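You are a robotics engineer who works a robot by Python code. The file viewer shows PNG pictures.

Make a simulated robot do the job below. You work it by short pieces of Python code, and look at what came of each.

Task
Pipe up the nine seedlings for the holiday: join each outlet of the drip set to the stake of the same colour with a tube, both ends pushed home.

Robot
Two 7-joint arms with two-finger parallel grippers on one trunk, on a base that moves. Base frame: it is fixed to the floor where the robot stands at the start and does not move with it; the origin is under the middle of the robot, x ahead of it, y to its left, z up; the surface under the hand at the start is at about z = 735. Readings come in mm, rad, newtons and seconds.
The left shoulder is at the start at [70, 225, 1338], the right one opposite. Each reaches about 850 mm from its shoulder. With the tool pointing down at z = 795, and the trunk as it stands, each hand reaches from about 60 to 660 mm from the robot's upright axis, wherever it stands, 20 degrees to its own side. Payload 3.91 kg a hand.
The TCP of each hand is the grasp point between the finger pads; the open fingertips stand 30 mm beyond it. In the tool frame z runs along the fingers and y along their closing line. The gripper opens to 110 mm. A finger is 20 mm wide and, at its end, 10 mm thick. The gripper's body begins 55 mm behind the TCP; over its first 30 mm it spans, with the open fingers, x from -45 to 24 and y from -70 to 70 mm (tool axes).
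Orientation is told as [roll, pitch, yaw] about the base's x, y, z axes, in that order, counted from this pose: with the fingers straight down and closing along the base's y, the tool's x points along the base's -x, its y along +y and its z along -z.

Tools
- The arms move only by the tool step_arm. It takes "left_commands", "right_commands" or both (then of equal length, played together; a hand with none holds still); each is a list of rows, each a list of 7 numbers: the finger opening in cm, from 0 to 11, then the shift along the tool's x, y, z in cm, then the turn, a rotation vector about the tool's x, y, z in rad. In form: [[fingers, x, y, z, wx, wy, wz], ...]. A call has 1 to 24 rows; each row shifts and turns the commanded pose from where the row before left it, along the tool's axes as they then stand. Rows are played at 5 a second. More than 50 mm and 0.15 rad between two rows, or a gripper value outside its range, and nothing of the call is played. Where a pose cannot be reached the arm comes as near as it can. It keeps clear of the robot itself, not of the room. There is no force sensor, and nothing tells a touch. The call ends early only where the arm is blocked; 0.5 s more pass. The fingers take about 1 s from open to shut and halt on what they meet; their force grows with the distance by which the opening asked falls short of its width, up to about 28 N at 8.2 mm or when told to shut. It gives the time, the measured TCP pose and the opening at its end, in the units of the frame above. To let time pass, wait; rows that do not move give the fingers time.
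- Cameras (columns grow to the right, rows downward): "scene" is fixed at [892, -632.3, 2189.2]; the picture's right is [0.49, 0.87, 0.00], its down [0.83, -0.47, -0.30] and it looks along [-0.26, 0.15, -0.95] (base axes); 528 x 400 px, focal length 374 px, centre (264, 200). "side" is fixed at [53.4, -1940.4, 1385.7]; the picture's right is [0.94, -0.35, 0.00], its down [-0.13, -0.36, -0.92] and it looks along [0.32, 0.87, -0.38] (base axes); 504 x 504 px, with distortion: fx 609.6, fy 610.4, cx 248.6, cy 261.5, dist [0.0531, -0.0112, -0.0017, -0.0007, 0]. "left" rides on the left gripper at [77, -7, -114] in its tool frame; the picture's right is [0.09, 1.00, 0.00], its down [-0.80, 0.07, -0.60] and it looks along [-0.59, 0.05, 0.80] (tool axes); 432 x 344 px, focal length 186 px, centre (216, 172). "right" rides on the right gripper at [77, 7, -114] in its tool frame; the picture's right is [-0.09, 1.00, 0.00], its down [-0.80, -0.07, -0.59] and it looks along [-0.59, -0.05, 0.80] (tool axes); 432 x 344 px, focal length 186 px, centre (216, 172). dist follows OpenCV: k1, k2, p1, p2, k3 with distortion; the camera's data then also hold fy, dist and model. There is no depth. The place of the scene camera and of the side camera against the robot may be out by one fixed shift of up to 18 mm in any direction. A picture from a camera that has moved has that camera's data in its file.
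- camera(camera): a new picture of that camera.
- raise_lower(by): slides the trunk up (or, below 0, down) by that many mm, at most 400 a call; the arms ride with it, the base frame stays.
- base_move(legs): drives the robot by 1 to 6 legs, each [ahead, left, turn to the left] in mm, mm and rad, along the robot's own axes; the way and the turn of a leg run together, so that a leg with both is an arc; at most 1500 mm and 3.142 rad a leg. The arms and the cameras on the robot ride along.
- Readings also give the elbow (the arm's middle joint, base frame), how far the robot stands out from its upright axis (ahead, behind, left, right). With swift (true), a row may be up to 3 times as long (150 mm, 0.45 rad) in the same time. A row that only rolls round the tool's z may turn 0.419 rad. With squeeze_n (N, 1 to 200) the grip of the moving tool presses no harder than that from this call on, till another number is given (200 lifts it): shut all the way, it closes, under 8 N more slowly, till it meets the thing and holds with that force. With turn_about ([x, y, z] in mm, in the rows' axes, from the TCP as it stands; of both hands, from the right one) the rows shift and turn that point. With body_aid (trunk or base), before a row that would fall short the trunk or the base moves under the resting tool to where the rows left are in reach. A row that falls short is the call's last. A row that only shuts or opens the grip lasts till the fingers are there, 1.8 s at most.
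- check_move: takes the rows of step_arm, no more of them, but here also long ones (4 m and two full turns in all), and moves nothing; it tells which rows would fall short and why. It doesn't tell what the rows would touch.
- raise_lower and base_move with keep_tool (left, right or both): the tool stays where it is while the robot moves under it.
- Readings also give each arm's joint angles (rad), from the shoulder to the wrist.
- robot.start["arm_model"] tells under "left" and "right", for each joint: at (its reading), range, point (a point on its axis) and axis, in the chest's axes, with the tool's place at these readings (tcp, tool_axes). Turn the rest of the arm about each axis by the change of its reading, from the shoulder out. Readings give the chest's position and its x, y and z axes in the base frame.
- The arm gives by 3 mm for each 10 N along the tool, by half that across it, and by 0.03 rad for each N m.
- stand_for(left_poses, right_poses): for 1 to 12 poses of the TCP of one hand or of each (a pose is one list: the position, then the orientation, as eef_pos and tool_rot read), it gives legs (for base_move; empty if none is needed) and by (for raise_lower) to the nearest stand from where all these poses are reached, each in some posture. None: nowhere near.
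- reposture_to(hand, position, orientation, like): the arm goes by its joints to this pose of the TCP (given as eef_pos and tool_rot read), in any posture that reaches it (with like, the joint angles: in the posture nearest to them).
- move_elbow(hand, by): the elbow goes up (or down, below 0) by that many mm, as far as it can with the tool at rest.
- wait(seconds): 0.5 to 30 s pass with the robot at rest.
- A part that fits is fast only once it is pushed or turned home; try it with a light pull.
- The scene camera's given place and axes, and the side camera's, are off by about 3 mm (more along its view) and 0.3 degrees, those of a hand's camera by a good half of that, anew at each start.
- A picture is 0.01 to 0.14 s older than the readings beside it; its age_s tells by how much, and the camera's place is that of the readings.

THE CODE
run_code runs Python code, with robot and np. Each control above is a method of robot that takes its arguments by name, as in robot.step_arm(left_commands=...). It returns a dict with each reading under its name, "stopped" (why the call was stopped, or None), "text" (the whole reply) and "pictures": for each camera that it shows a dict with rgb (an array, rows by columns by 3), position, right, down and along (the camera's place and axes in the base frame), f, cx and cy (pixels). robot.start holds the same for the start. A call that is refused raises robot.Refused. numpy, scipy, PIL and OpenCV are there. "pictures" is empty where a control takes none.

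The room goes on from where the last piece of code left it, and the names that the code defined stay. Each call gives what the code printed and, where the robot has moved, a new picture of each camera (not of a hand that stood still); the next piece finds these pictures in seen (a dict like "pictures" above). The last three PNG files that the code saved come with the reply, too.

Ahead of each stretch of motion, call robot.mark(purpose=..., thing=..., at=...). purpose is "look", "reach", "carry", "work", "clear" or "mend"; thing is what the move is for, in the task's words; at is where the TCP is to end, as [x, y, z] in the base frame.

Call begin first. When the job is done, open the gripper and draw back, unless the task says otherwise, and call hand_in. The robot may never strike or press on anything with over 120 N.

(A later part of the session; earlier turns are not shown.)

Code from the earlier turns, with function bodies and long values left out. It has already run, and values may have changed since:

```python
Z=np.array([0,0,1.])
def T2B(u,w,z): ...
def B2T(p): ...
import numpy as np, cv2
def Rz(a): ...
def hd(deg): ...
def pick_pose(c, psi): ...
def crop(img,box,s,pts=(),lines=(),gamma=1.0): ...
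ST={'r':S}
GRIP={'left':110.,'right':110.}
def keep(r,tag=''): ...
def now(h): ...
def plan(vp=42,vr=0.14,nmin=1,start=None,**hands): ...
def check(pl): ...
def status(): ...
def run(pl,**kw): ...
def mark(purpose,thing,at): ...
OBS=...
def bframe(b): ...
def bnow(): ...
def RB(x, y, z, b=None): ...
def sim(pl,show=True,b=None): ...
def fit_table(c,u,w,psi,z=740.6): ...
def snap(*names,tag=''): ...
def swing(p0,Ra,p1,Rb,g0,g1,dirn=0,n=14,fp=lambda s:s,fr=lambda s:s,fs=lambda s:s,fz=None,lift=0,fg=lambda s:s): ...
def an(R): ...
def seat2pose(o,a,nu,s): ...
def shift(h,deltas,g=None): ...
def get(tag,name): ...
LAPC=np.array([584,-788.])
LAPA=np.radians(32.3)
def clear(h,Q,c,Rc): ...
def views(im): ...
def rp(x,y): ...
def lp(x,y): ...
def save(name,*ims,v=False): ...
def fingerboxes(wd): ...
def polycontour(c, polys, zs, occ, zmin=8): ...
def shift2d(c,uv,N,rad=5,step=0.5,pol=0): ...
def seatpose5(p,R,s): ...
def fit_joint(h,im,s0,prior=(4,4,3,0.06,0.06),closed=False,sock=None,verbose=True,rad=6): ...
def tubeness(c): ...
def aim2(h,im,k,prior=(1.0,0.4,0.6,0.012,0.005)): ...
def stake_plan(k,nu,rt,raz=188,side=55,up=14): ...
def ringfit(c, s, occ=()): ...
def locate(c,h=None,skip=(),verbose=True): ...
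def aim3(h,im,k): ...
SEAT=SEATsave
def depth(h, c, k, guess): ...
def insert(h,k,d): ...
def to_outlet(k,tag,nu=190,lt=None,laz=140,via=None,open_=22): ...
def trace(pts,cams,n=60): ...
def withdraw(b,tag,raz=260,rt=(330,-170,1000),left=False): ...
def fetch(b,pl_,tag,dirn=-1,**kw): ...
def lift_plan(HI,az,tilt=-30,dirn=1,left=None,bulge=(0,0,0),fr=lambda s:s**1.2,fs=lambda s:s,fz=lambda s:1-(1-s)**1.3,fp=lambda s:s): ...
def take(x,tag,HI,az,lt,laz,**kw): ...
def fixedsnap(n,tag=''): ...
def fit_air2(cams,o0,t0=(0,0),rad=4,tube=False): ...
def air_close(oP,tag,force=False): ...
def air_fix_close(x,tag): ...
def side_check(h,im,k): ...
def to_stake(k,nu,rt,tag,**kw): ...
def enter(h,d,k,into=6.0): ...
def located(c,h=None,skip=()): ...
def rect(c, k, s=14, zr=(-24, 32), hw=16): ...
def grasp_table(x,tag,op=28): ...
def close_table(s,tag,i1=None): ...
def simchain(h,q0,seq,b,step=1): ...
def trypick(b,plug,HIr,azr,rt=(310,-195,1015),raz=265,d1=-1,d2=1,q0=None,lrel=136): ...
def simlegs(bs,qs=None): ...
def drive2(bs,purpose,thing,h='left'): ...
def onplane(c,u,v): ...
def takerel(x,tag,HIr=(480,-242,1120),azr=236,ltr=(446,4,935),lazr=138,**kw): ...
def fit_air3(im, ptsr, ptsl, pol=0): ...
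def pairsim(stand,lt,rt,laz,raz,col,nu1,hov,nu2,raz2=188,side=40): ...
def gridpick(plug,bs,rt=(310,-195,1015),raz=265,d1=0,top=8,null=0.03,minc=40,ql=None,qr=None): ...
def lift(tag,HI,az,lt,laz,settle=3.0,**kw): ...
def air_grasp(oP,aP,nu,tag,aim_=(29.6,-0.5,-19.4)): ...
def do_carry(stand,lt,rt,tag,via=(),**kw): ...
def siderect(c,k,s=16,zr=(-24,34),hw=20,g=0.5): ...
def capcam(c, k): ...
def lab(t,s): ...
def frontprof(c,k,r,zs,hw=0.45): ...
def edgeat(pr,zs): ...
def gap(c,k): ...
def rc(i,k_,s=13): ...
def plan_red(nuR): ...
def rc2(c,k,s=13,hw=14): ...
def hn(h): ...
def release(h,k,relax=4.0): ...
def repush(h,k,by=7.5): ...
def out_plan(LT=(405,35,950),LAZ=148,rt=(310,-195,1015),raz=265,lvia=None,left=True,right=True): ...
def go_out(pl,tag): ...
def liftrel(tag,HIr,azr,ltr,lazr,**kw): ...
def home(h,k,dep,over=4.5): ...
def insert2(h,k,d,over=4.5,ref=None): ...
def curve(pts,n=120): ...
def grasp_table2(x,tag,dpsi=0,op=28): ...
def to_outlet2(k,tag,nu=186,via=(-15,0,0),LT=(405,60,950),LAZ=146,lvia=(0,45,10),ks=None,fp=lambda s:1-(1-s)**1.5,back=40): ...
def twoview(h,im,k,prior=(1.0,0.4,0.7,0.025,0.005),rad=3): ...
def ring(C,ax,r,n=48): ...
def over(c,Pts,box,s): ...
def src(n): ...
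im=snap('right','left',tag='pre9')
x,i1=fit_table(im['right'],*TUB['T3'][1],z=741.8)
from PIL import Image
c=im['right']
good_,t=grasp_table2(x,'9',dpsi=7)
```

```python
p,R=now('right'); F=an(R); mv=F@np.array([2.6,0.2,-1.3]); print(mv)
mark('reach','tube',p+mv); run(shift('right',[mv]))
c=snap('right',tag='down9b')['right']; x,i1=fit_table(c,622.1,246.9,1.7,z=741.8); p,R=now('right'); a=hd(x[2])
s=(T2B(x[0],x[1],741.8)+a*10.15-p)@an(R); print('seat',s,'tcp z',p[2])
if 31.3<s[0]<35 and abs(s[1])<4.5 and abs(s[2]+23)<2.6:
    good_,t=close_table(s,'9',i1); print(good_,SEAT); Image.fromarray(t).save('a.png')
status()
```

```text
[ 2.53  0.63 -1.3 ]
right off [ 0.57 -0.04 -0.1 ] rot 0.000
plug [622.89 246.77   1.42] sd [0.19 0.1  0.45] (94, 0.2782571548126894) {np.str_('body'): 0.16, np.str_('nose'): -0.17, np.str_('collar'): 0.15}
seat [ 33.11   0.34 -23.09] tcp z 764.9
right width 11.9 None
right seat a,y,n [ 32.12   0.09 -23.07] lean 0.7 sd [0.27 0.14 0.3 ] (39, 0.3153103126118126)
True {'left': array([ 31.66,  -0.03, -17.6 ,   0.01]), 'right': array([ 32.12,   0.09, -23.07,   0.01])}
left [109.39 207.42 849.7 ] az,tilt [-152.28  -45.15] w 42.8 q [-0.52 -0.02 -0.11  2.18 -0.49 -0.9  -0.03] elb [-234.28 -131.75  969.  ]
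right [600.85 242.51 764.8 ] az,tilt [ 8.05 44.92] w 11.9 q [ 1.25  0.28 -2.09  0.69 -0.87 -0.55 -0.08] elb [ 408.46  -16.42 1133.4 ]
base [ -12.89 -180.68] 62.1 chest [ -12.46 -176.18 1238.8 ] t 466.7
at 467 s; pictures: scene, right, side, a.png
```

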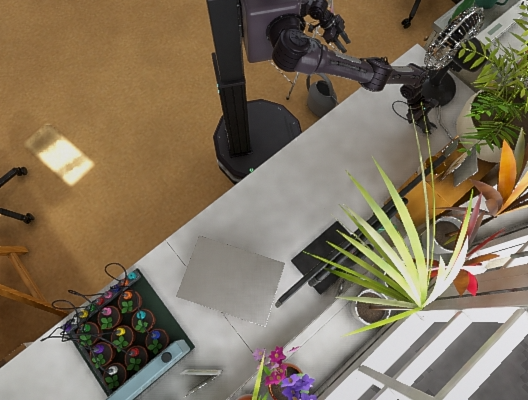

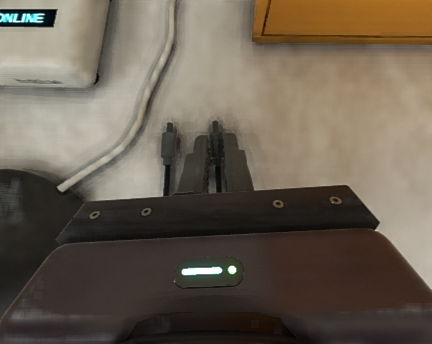

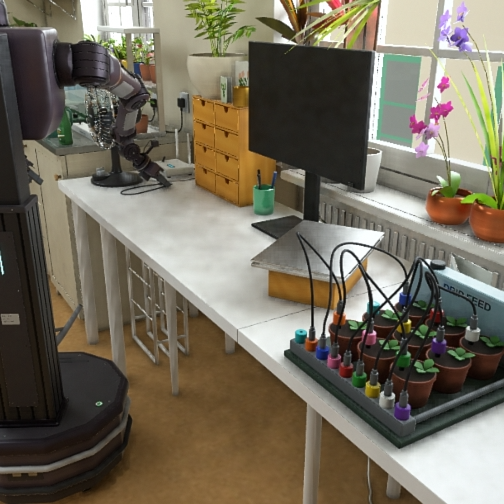

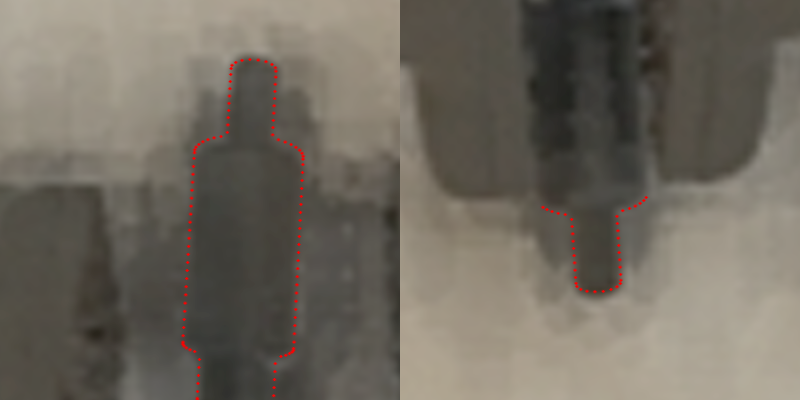

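```python
def azt(R):
    return None
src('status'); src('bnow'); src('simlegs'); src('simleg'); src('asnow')
for tag in ['hi4','hi5','hi6','hi7','hi8','air5','air6','air7','air8','stand8','hov8','hovr8']:
    try:
        for h in ('right','left'):
            c=get(tag,h); st=c['st']; 
            print(tag,h,'tcp',np.round(B2T(c['tp'])),'n az',np.round(np.degrees(np.arctan2(*B2T(an(c['tR'])[:,2])[1::-1]))),'a',np.round(B2T(an(c['tR'])[:,0]),2), 'base',np.round(st.get('base_pos',[0]),0) if h=='right' else '')
    except Exception as e: print(tag,e)
print(ST['r'].keys())
```

```text
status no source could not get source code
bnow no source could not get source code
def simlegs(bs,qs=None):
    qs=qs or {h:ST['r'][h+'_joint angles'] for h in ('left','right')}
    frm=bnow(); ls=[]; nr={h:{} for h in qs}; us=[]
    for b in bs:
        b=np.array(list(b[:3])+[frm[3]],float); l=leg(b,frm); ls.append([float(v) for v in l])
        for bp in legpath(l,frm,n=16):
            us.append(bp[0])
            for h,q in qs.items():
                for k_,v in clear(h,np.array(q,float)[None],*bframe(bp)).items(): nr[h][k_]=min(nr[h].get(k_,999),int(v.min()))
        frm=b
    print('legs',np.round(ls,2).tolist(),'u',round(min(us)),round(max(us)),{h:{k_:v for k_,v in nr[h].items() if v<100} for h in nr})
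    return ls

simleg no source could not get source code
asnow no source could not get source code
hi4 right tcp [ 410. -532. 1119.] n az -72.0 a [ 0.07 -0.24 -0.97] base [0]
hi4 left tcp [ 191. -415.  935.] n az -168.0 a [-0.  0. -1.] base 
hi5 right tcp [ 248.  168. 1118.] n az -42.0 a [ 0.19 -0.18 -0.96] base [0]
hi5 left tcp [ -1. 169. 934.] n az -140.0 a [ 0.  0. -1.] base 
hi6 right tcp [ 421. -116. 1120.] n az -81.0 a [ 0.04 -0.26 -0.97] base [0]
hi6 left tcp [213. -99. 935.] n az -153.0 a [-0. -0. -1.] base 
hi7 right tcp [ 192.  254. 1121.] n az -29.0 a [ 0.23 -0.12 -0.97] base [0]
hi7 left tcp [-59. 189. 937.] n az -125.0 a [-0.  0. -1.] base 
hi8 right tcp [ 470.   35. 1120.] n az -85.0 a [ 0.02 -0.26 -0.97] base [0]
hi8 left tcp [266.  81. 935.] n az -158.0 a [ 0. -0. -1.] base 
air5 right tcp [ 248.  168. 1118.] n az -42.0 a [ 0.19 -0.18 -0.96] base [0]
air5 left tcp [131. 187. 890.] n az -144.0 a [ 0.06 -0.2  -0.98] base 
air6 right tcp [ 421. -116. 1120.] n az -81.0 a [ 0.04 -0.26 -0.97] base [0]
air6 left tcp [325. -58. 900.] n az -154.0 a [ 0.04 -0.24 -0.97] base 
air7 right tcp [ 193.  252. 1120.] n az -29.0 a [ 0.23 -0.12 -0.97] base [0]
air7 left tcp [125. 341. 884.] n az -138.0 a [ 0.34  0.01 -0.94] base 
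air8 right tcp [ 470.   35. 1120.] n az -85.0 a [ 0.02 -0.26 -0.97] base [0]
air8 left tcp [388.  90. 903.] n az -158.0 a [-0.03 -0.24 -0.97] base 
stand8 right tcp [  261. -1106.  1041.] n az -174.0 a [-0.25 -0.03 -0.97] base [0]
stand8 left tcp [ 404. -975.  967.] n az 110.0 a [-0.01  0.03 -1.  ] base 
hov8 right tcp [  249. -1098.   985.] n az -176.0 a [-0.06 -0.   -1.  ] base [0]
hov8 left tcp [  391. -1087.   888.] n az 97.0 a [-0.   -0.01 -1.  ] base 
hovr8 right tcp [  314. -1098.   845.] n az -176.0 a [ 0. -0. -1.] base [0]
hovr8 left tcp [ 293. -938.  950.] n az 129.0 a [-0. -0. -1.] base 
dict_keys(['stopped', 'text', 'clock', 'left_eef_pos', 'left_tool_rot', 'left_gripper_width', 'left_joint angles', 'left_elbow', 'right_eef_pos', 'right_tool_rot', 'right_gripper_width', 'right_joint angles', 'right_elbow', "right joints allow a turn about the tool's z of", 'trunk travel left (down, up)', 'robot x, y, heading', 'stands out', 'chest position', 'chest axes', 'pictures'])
at 467 s; pictures: none, as the robot has not moved
```

```python
def rel(tag):
    c=get(tag,'right'); bx,by,bh=c['st']['robot x, y, heading']; out=[]
    for h in ('right','left'):
        c=get(tag,h); p=Rz(-bh)@(c['tp']-np.array([bx,by,0])); n=Rz(-bh)@an(c['tR'])[:,2]
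        out.append((h,np.round(p),round(np.degrees(np.arctan2(n[1],n[0])))))
    print(tag,'base',np.round(B2T(np.array([bx,by,0]))[:2]),out,np.round(c['st']['right_joint angles'],2))
for tag in ['hi4','air4','hi5','air5','hi6','air6','hi7','air7','hi8','air8']:
    try: rel(tag)
    except Exception as e: print(tag,e)
print(bnow())
```

```text
hi4 base [ -72. -778.] [('right', array([ 484., -242., 1119.]), -126), ('left', array([448.,   3., 935.]), 139)] [ 1.32  1.3  -1.24  2.   -1.17  0.11  1.34]
air4 base [ -72. -778.] [('right', array([ 484., -242., 1119.]), -126), ('left', array([ 465., -129.,  894.]), 137)] [ 1.32  1.3  -1.24  2.01 -1.17  0.1   1.35]
hi5 base [ -53. -274.] [('right', array([ 478., -239., 1118.]), -124), ('left', array([446.,   8., 934.]), 138)] [ 1.21  1.3  -1.12  2.01 -1.2   0.09  1.31]
air5 base [ -53. -274.] [('right', array([ 479., -239., 1118.]), -124), ('left', array([ 481., -121.,  890.]), 133)] [ 1.21  1.3  -1.12  2.02 -1.2   0.09  1.31]
hi6 base [ -59. -438.] [('right', array([ 531., -230., 1120.]), -138), ('left', array([433., -46., 935.]), 150)] [ 1.4   1.16 -1.34  1.9  -1.14 -0.03  1.54]
air6 base [ -59. -438.] [('right', array([ 531., -230., 1120.]), -138), ('left', array([ 527., -118.,  900.]), 149)] [ 1.47  1.16 -1.4   1.9  -1.13 -0.02  1.56]
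hi7 base [  -4. -216.] [('right', array([ 450., -237., 1121.]), -124), ('left', array([408.,  18., 937.]), 140)] [ 1.49  1.39 -1.44  2.13 -1.1   0.12  1.37]
air7 base [  -4. -216.] [('right', array([ 449., -238., 1120.]), -124), ('left', array([ 544., -178.,  884.]), 127)] [ 1.49  1.39 -1.44  2.13 -1.11  0.12  1.38]
hi8 base [ -12. -237.] [('right', array([ 509., -216., 1120.]), -138), ('left', array([421., -27., 935.]), 150)] [ 1.51  1.2  -1.46  2.01 -1.11 -0.04  1.63]
air8 base [ -12. -237.] [('right', array([ 509., -216., 1120.]), -138), ('left', array([ 503., -118.,  903.]), 149)] [ 1.51  1.2  -1.46  2.01 -1.11 -0.04  1.64]
[ -14.83 -180.59   61.75 1238.8 ]
at 467 s; pictures: none, as the robot has not moved
```

```python
h_=bnow()[2]
for HIr,azr,bulge in [((450,-245,1020),-124,(0,0,0)),((450,-245,1020),-124,(0,-30,0)),((460,-260,1020),-124,(-10,-50,0))]:
    HI=RB(*HIr); print(B2T(HI))
    pl=lift_plan(HI,azr+h_,dirn=1,bulge=bulge); sim(pl); print(check(pl)['text'][:100])
    print([np.round(B2T(s[0])).astype(int).tolist() for s in pl['right'][1][::3]])
```

```text
[ 413.98   99.85 1020.  ]
right 15 rows; err 0.0 margin 0.35 camgap 131 q [ 1.72  1.4  -1.69  2.12 -1.07  0.16  1.36] near {'table': 63, 'fanbase': 40, 'leaves': 51, 'router': 53, 'fanA': 31, 'fanB': 25, 'fanC': 29, 'fanD': 53}
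arm gap 294
every row is in reach
every row is in reach
[[599, 241, 786], [552, 205, 865], [509, 172, 925], [468, 141, 974], [429, 111, 1011]]
[ 413.98   99.85 1020.  ]
right 15 rows; err 0.0 margin 0.35 camgap 130 q [ 1.71  1.4  -1.68  2.12 -1.07  0.16  1.36] near {'table': 63, 'fanbase': 40, 'leaves': 53, 'router': 53, 'fanA': 32, 'fanB': 35, 'fanC': 36, 'fanD': 54}
arm gap 294
every row is in reach
every row is in reach
[[599, 240, 786], [552, 184, 864], [509, 143, 924], [468, 118, 974], [429, 104, 1011]]
[ 431.93  101.56 1020.  ]
right 15 rows; err 0.0 margin 0.35 camgap 129 q [ 1.71  1.4  -1.68  2.06 -1.08  0.19  1.31] near {'table': 63, 'fanbase': 41, 'leaves': 55, 'router': 53, 'fanA': 33, 'fanB': 35, 'fanC': 37, 'fanD': 54}
arm gap 294
every row is in reach
every row is in reach
[[599, 240, 786], [551, 171, 863], [508, 124, 924], [473, 103, 973], [443, 100, 1011]]
at 467 s; pictures: scene, side
```

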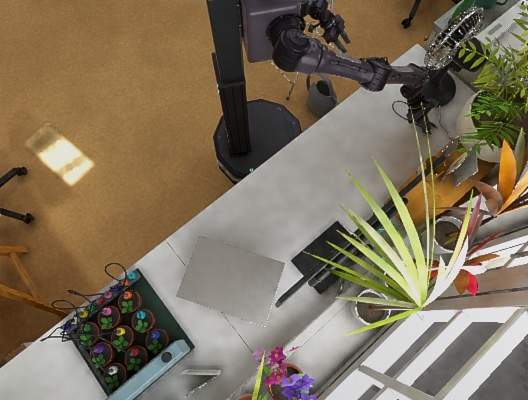

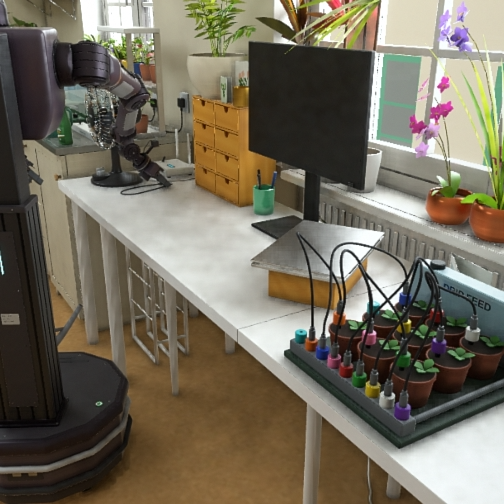

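```python
HI=RB(450,-245,1020); pl=lift_plan(HI,-124+h_,dirn=1,bulge=(0,-45,0)); o_=sim(pl); r=check(pl)
b=bnow().copy(); b[3]+=100
res={h:{k:int(v.min()) for k,v in clear(h,np.array(q,float)[None],*bframe(b)).items() if v.min()<120} for h,q in (('right',o_['right'][-1]),('left',ST['r']['left_joint angles']))}; print(res)
if 'every row' in r['text']:
    mark('carry','tube',HI+Z*100); run(pl)
    im=snap('right','left','side','scene',tag='lift9'); status()
    save('a.png',crop(im['side']['rgb'],(40,20,240,220),4,gamma=0.8),crop(im['scene']['rgb'],(300,0,500,200),4,gamma=0.8))
```

```text
right 15 rows; err 0.0 margin 0.35 camgap 129 q [ 1.71  1.4  -1.68  2.12 -1.07  0.16  1.36] near {'table': 63, 'fanbase': 41, 'leaves': 54, 'router': 53, 'fanA': 32, 'fanB': 35, 'fanC': 37, 'fanD': 54}
arm gap 294
every row is in reach
{'right': {'leaves': 53}, 'left': {}}
right off [-1.21 -1.03 -0.7 ] rot 0.003
left [109.73 207.05 849.7 ] az,tilt None w 42.8 q [-0.52 -0.02 -0.11  2.18 -0.49 -0.9  -0.03] elb [-233.15 -135.52  968.6 ]
right [ 412.77   98.83 1019.3 ] az,tilt None w 11.2 q [ 1.64  1.41 -1.6   2.14 -1.08  0.15  1.36] elb [ 506.66 -304.89 1244.4 ]
base [ -12.89 -180.68] 62.1 chest [ -12.27 -178.97 1239.9 ] t 470.8
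at 472 s; pictures: scene, right, side, a.png
```

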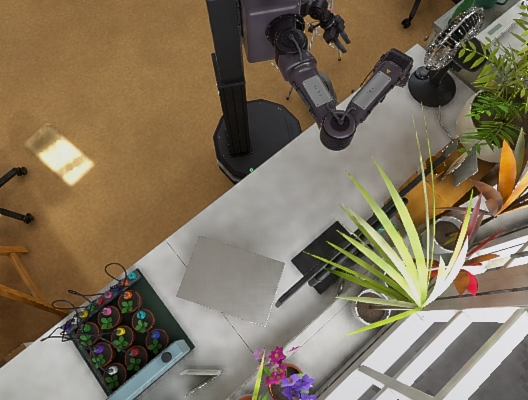

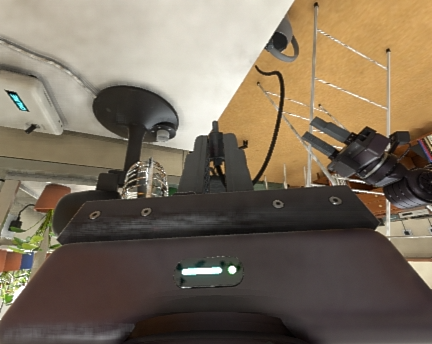

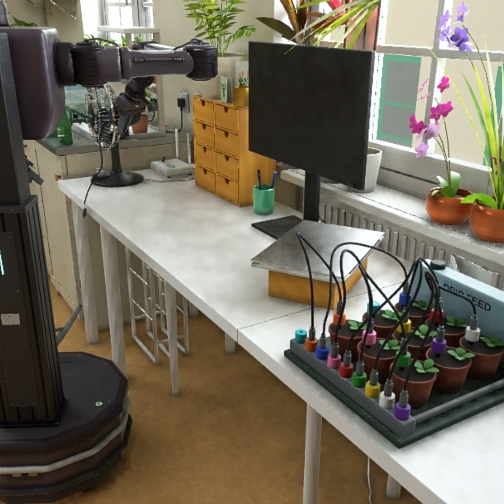

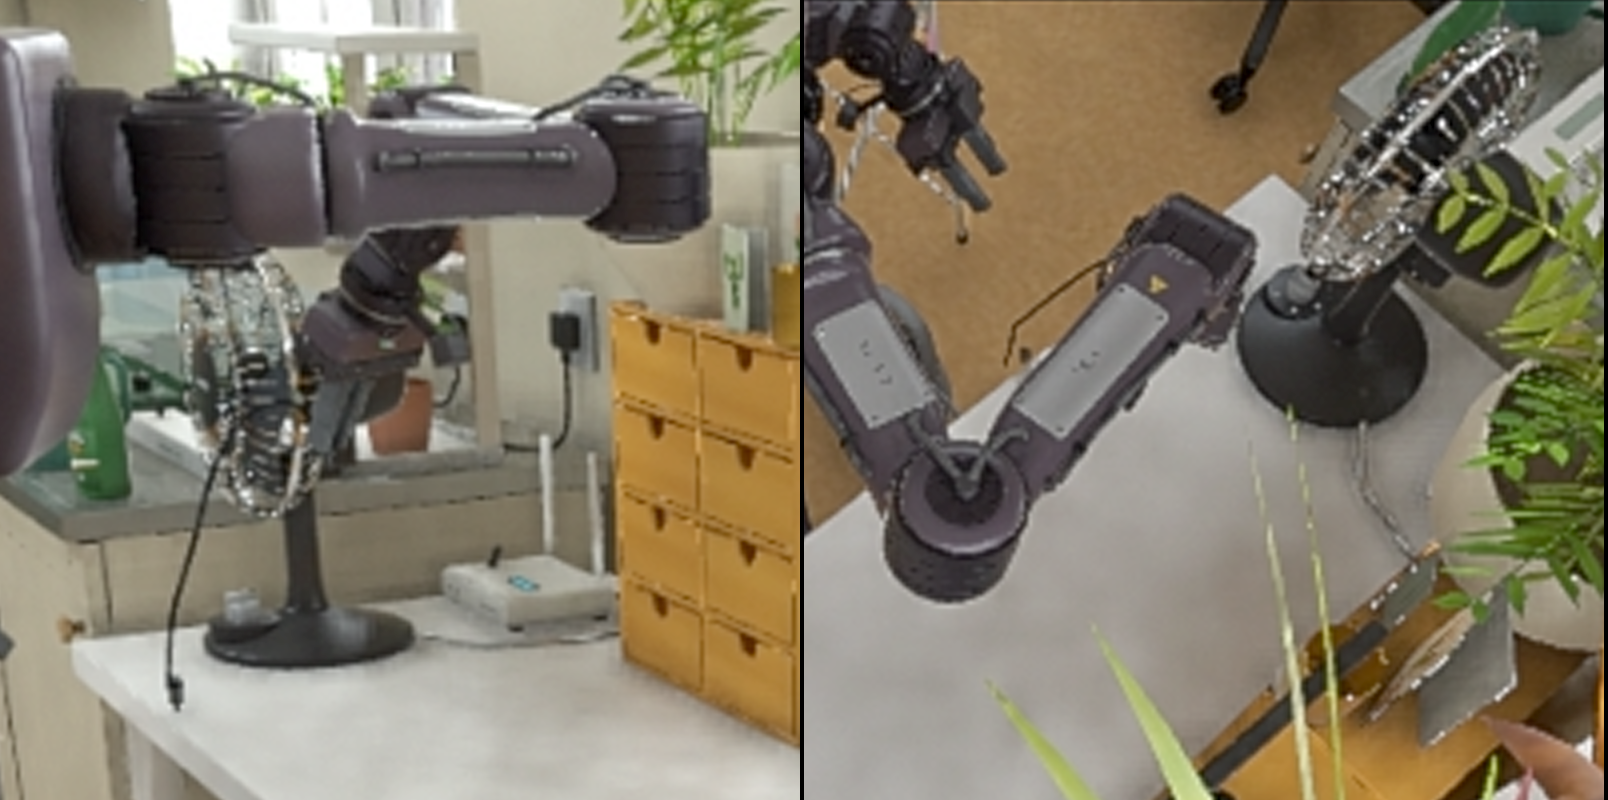

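```python
mark('carry','tube',HI+Z*100); r=keep(robot.raise_lower(by=100)); print(r['stopped']); keep(robot.wait(seconds=2.5)); status()
im=snap('right','left',tag='hi9'); views(im)
```

```text
None
left [108.49 208.6  949.2 ] az,tilt None w 42.8 q [-0.52 -0.03 -0.11  2.18 -0.5  -0.91 -0.02] elb [-233.78 -129.61 1069.2 ]
right [ 411.47   99.47 1117.8 ] az,tilt None w 11.2 q [ 1.69  1.41 -1.66  2.14 -1.08  0.15  1.37] elb [ 506.03 -302.84 1347.5 ]
base [ -12.89 -180.68] 62.1 chest [ -12.02 -177.08 1337.3 ] t 477.3
at 478 s; pictures: scene, right, left, side, b.png
```

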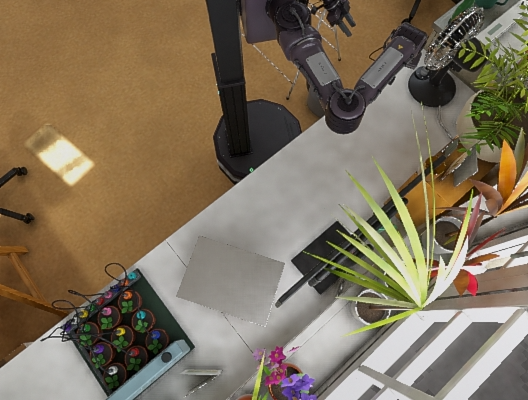

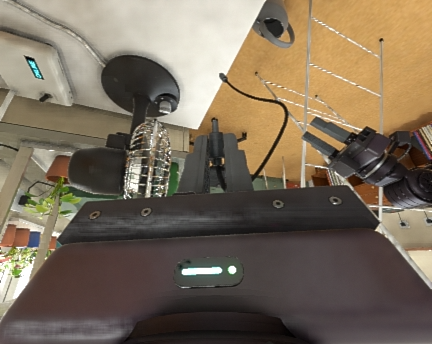

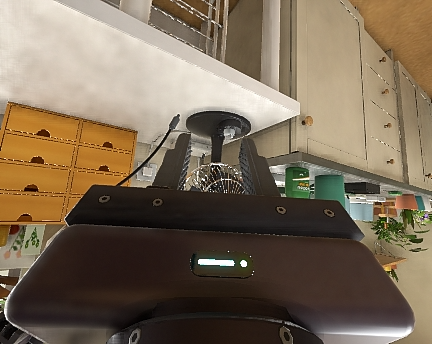

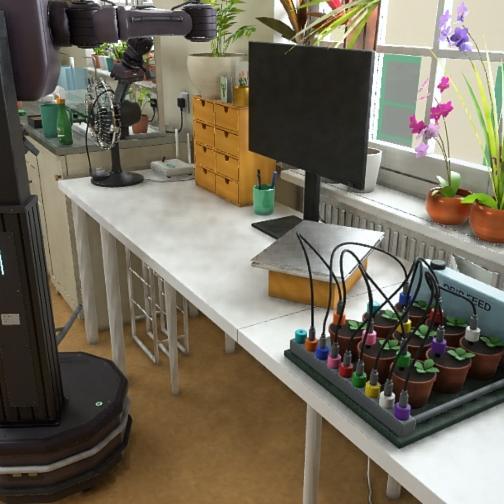

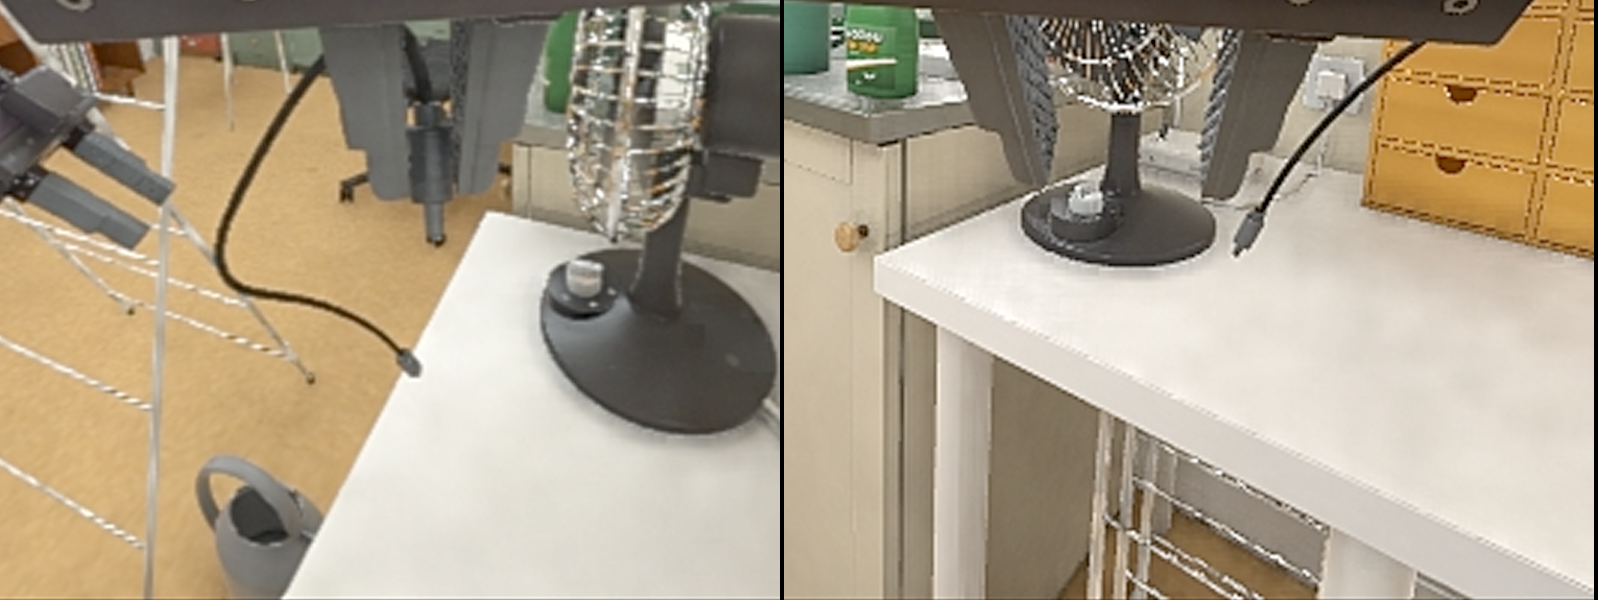

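```python
print(rp(402,352),lp(1237,254))
im2=snap('right','left',tag='hi9b')
save('a.png',crop(im['right']['rgb'],(205,60,245,100),12,gamma=0.7)[::-1,::-1],crop(im2['right']['rgb'],(205,60,245,100),12,gamma=0.7)[::-1,::-1],crop(im['left']['rgb'],(155,103,195,143),12,gamma=0.7)[::-1,::-1],crop(im2['left']['rgb'],(155,103,195,143),12,gamma=0.7)[::-1,::-1])
oP,aP,T=fit_air3(im2,[(418,374),(402,352)],[(1237,254),(1258,210)],pol=0); save('b.png',*T)
```

```text
(226.0, 82.66666666666667) (179.0, 115.33333333333333)
manual [322.34 242.2  826.55] [ 7.51 19.64] [ 0.1 -0.3  0.  -0.1  0.2  0.2  0.   0.1]
shoulder [324.2  239.41 824.69] lean [ 8.17 21.57] (91, 0.24316744623106437)
at 479 s; pictures: a.png, b.png
```

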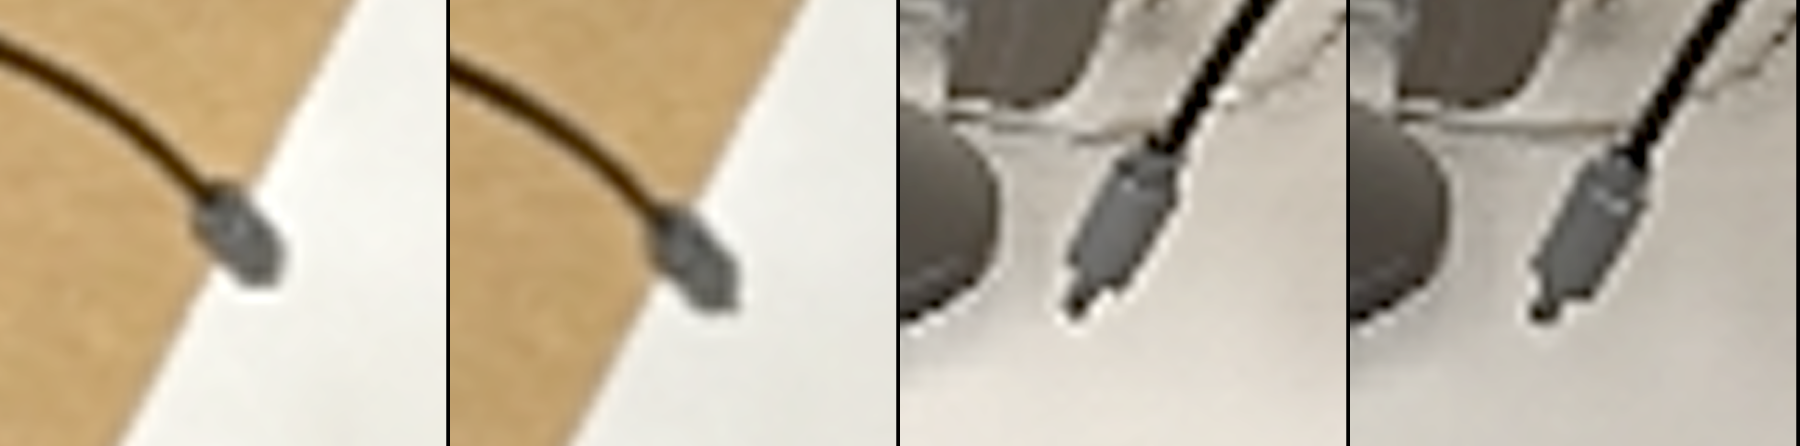

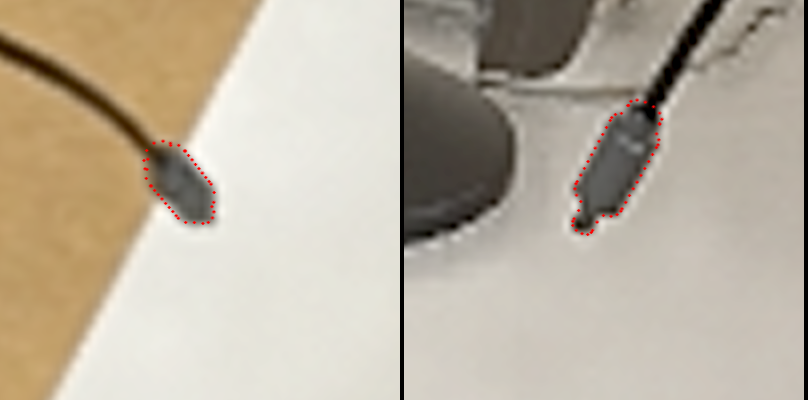

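```python
keep(robot.wait(seconds=2.5))
im=snap('right','left',tag='hi9c')
oP,aP,T=fit_air3(im,[(418,376),(402,354)],[(1238,254),(1259,211)],pol=0)
im2=snap('right','left',tag='hi9d')
oP2,aP2,T2=fit_air3(im2,[(418,376),(402,354)],[(1238,254),(1259,211)],pol=0); save('b.png',*T,*T2)
print(B2T(aP2))
for nu in (180,193,205,215):
    pg,Rg=seat2pose(oP2,aP2,nu,[32.6,-0.3,-19]); n_=an(Rg)[:,2]
    pl=plan(left=swing(*now('left'),pg+n_*40,Rg,GRIP['left'],40,n=6)+[(pg,Rg,36)],vp=32); print(nu,B2T(pg)); sim(pl)
```

```text
manual [322.87 241.48 826.16] [ 8.01 19.87] [-0.1 -0.1  0.1  0.1  0.1 -0.1 -0.1  0.1]
shoulder [322.95 237.26 825.98] lean [ 5.72 11.06] (90, 0.3569990965385801)
manual [322.87 241.48 826.16] [ 8.01 19.87] [-0.1 -0.1  0.1  0.1  0.1 -0.1 -0.1  0.1]
shoulder [322.68 237.25 826.15] lean [ 5.63 10.85] (87, 0.35045819834583114)
[ 0.1   0.19 -0.98]
180 [300.62 231.77 856.27]
left 9 rows; err 0.0 margin 0.40 camgap 115 q [ 0.21  0.11 -0.63  1.33 -0.43 -0.47 -0.07] near {}
arm gap 223
193 [301.03 227.6  855.51]
left 9 rows; err 0.0 margin 0.39 camgap 116 q [ 0.12  0.08 -0.68  1.39 -0.14 -0.48 -0.06] near {}
arm gap 214
205 [302.26 223.86 854.92]
left 9 rows; err 0.0 margin 0.39 camgap 116 q [ 0.06  0.02 -0.73  1.39  0.13 -0.47 -0.06] near {}
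arm gap 205
215 [303.87 220.96 854.52]
left 9 rows; err 0.0 margin 0.35 camgap 116 q [ 0.04 -0.05 -0.78  1.35  0.35 -0.44 -0.06] near {}
arm gap 197
at 481 s; pictures: scene, side, b.png
```

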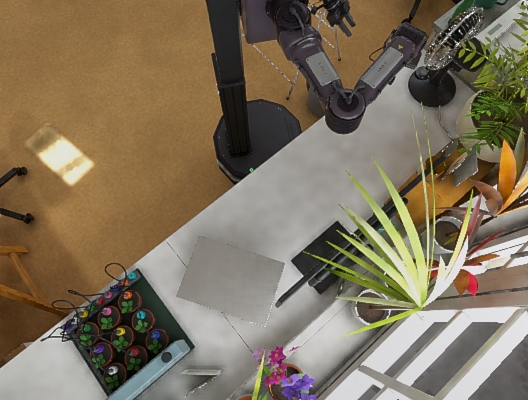

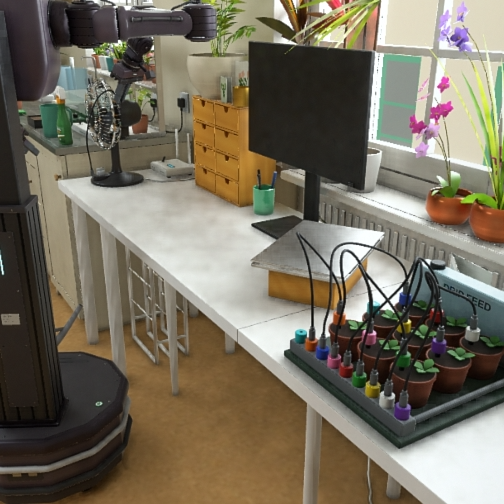

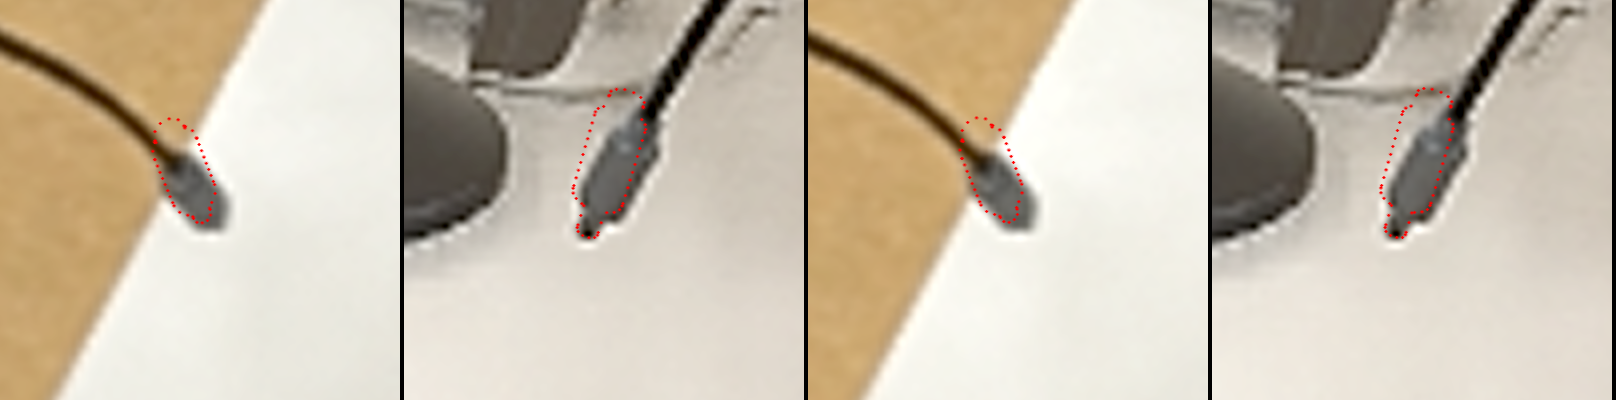

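```python
for pol in (1,0):
    oP,aP,T=fit_air3(im2,[(421,381),(406,360)],[(1240,257),(1263,213)],pol=pol)
    if pol==1: T1=T; oP1,aP1=oP,aP
save('b.png',*T1,*T)
```

```text
manual [325.75 240.33 823.66] [ 5.7 20.5] [ 0.   0.  -0.1  0.1 -0.   0.1 -0.  -0.1]
shoulder [326.6  237.32 822.43] lean [ 7.88 21.55] (90, 0.215083938755593)
manual [325.75 240.33 823.66] [ 5.7 20.5] [ 0.   0.  -0.1  0.1 -0.   0.1 -0.  -0.1]
shoulder [326.59 237.3  822.46] lean [ 7.85 21.56] (89, 0.2179695519767949)
at 481 s; pictures: b.png
```

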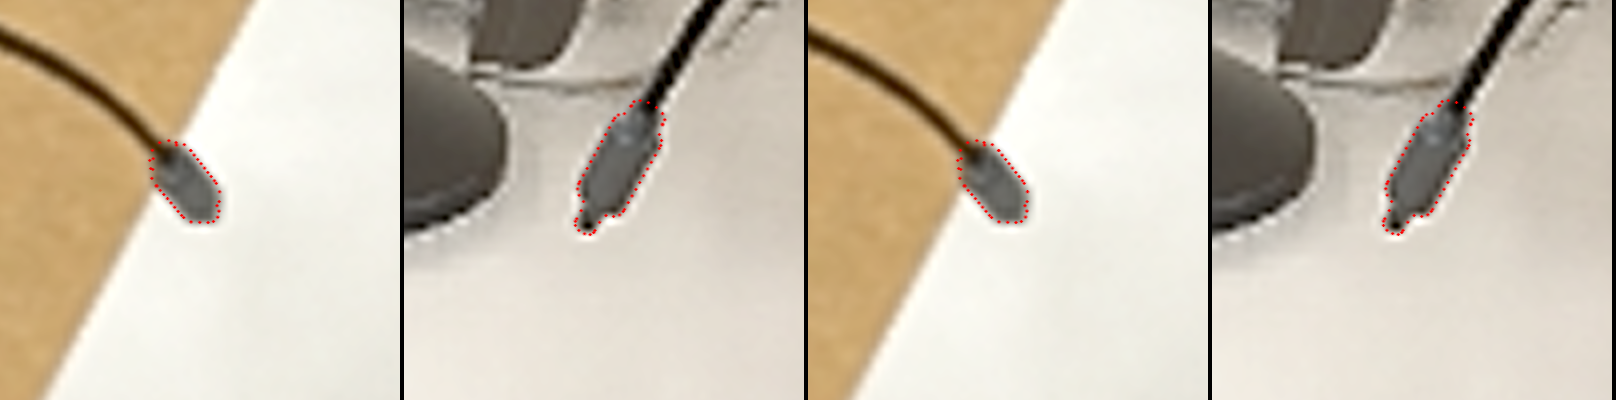

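```python
ok=air_grasp(oP,aP,196,'9',aim_=(32.6,-0.3,-19)); print(ok); status()
```

```text
left 9 rows; err 0.0 margin 0.39 camgap 117 q [ 0.08  0.07 -0.77  1.34  0.1  -0.33 -0.24] near {}
arm gap 226
every row is in reach
left off [-2.47  0.26  1.27] rot 0.002
left seat [ 34.33  -2.79 -19.83] lean n,y [ 1.15 -1.04] sd [0.19 0.09 0.49] shift [ 1.75 -1.1   2.83] {'p1': (120, 0.43), 'f2': (51, 0.37), 'p2': (35, 0.24)}
if the arm settles [ 32.95  -1.49 -17.78]
left width 11.4 None
left seat [ 33.3   -0.15 -19.32] lean n,y [ 0.83 -0.06] sd [0.3  0.1  0.62] shift [-0.09  0.29  2.21] {'p1': (46, 0.25), 'f2': (32, 0.44), 'p2': (11, 0.19)}
[ 33.3   -0.15 -18.86   0.02]
True
left [303.98 221.75 848.5 ] az,tilt None w 11.4 q [-0.07 -0.12 -0.49  1.36 -0.02 -0.32 -0.56] elb [-138.72  -38.83 1042.9 ]
right [ 411.56   99.46 1117.8 ] az,tilt None w 11.2 q [ 1.69  1.41 -1.66  2.14 -1.07  0.15  1.37] elb [ 503.86 -305.19 1341.9 ]
base [ -12.89 -180.68] 62.1 chest [ -10.83 -176.69 1339.  ] t 485.1
at 485 s; pictures: scene, left, side, a.png
```

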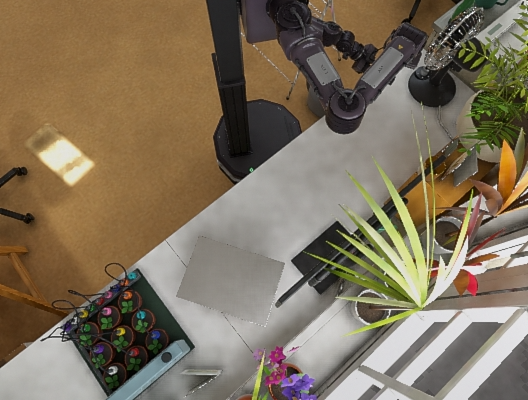

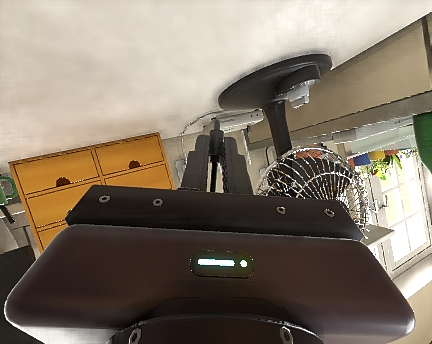

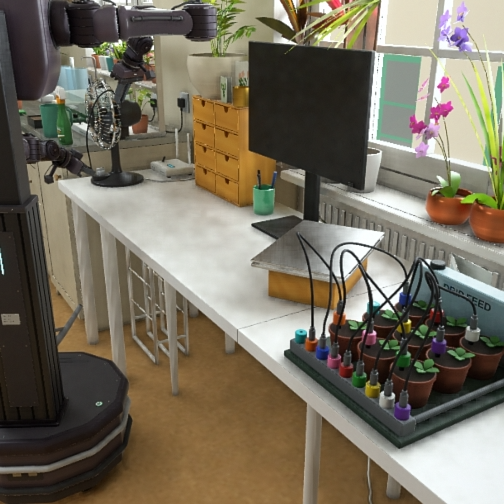

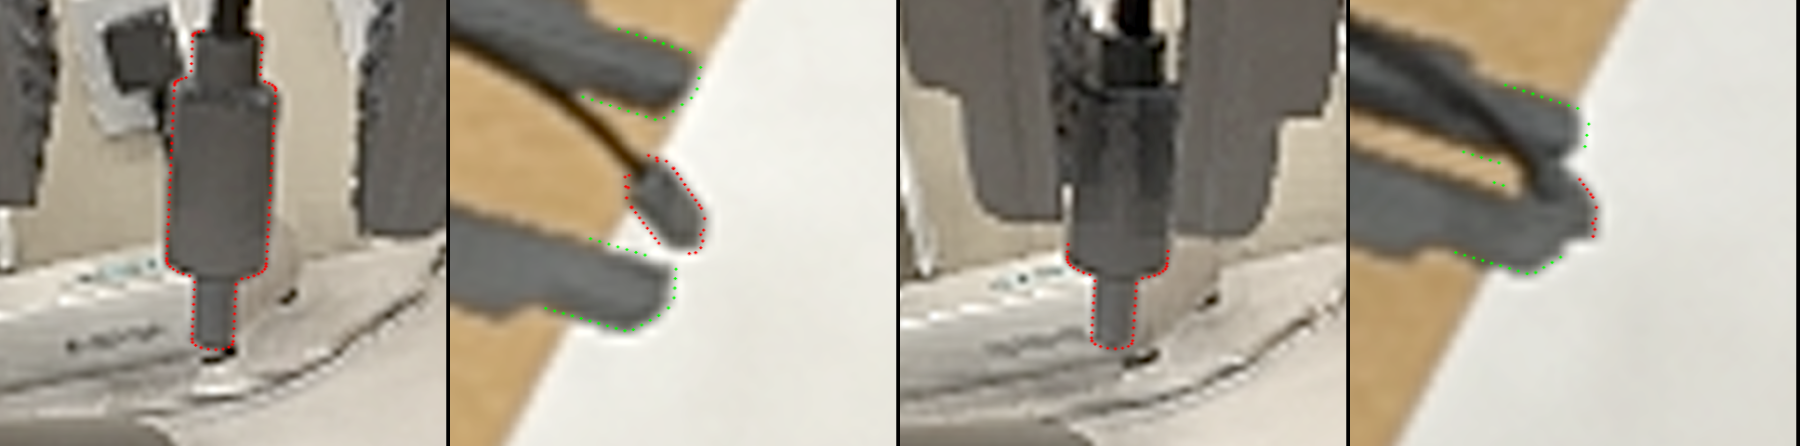

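```python
def up(c,box,s): return crop(c['rgb'],box,s,gamma=0.85)
save('a.png',up(get('out8','left'),(0,0,432,220),2)[::-1,::-1],up(get('out8','right'),(0,0,432,220),2)[::-1,::-1])
fs=snap('side','scene',tag='pre_carry9')
save('b.png',up(fs['side'],(270,215,504,450),4),up(fs['scene'],(30,245,200,400),6))
print(LAPC,LAPA)
```

```text
[ 584. -788.] 0.5637413483941683
at 485 s; pictures: a.png, b.png
```

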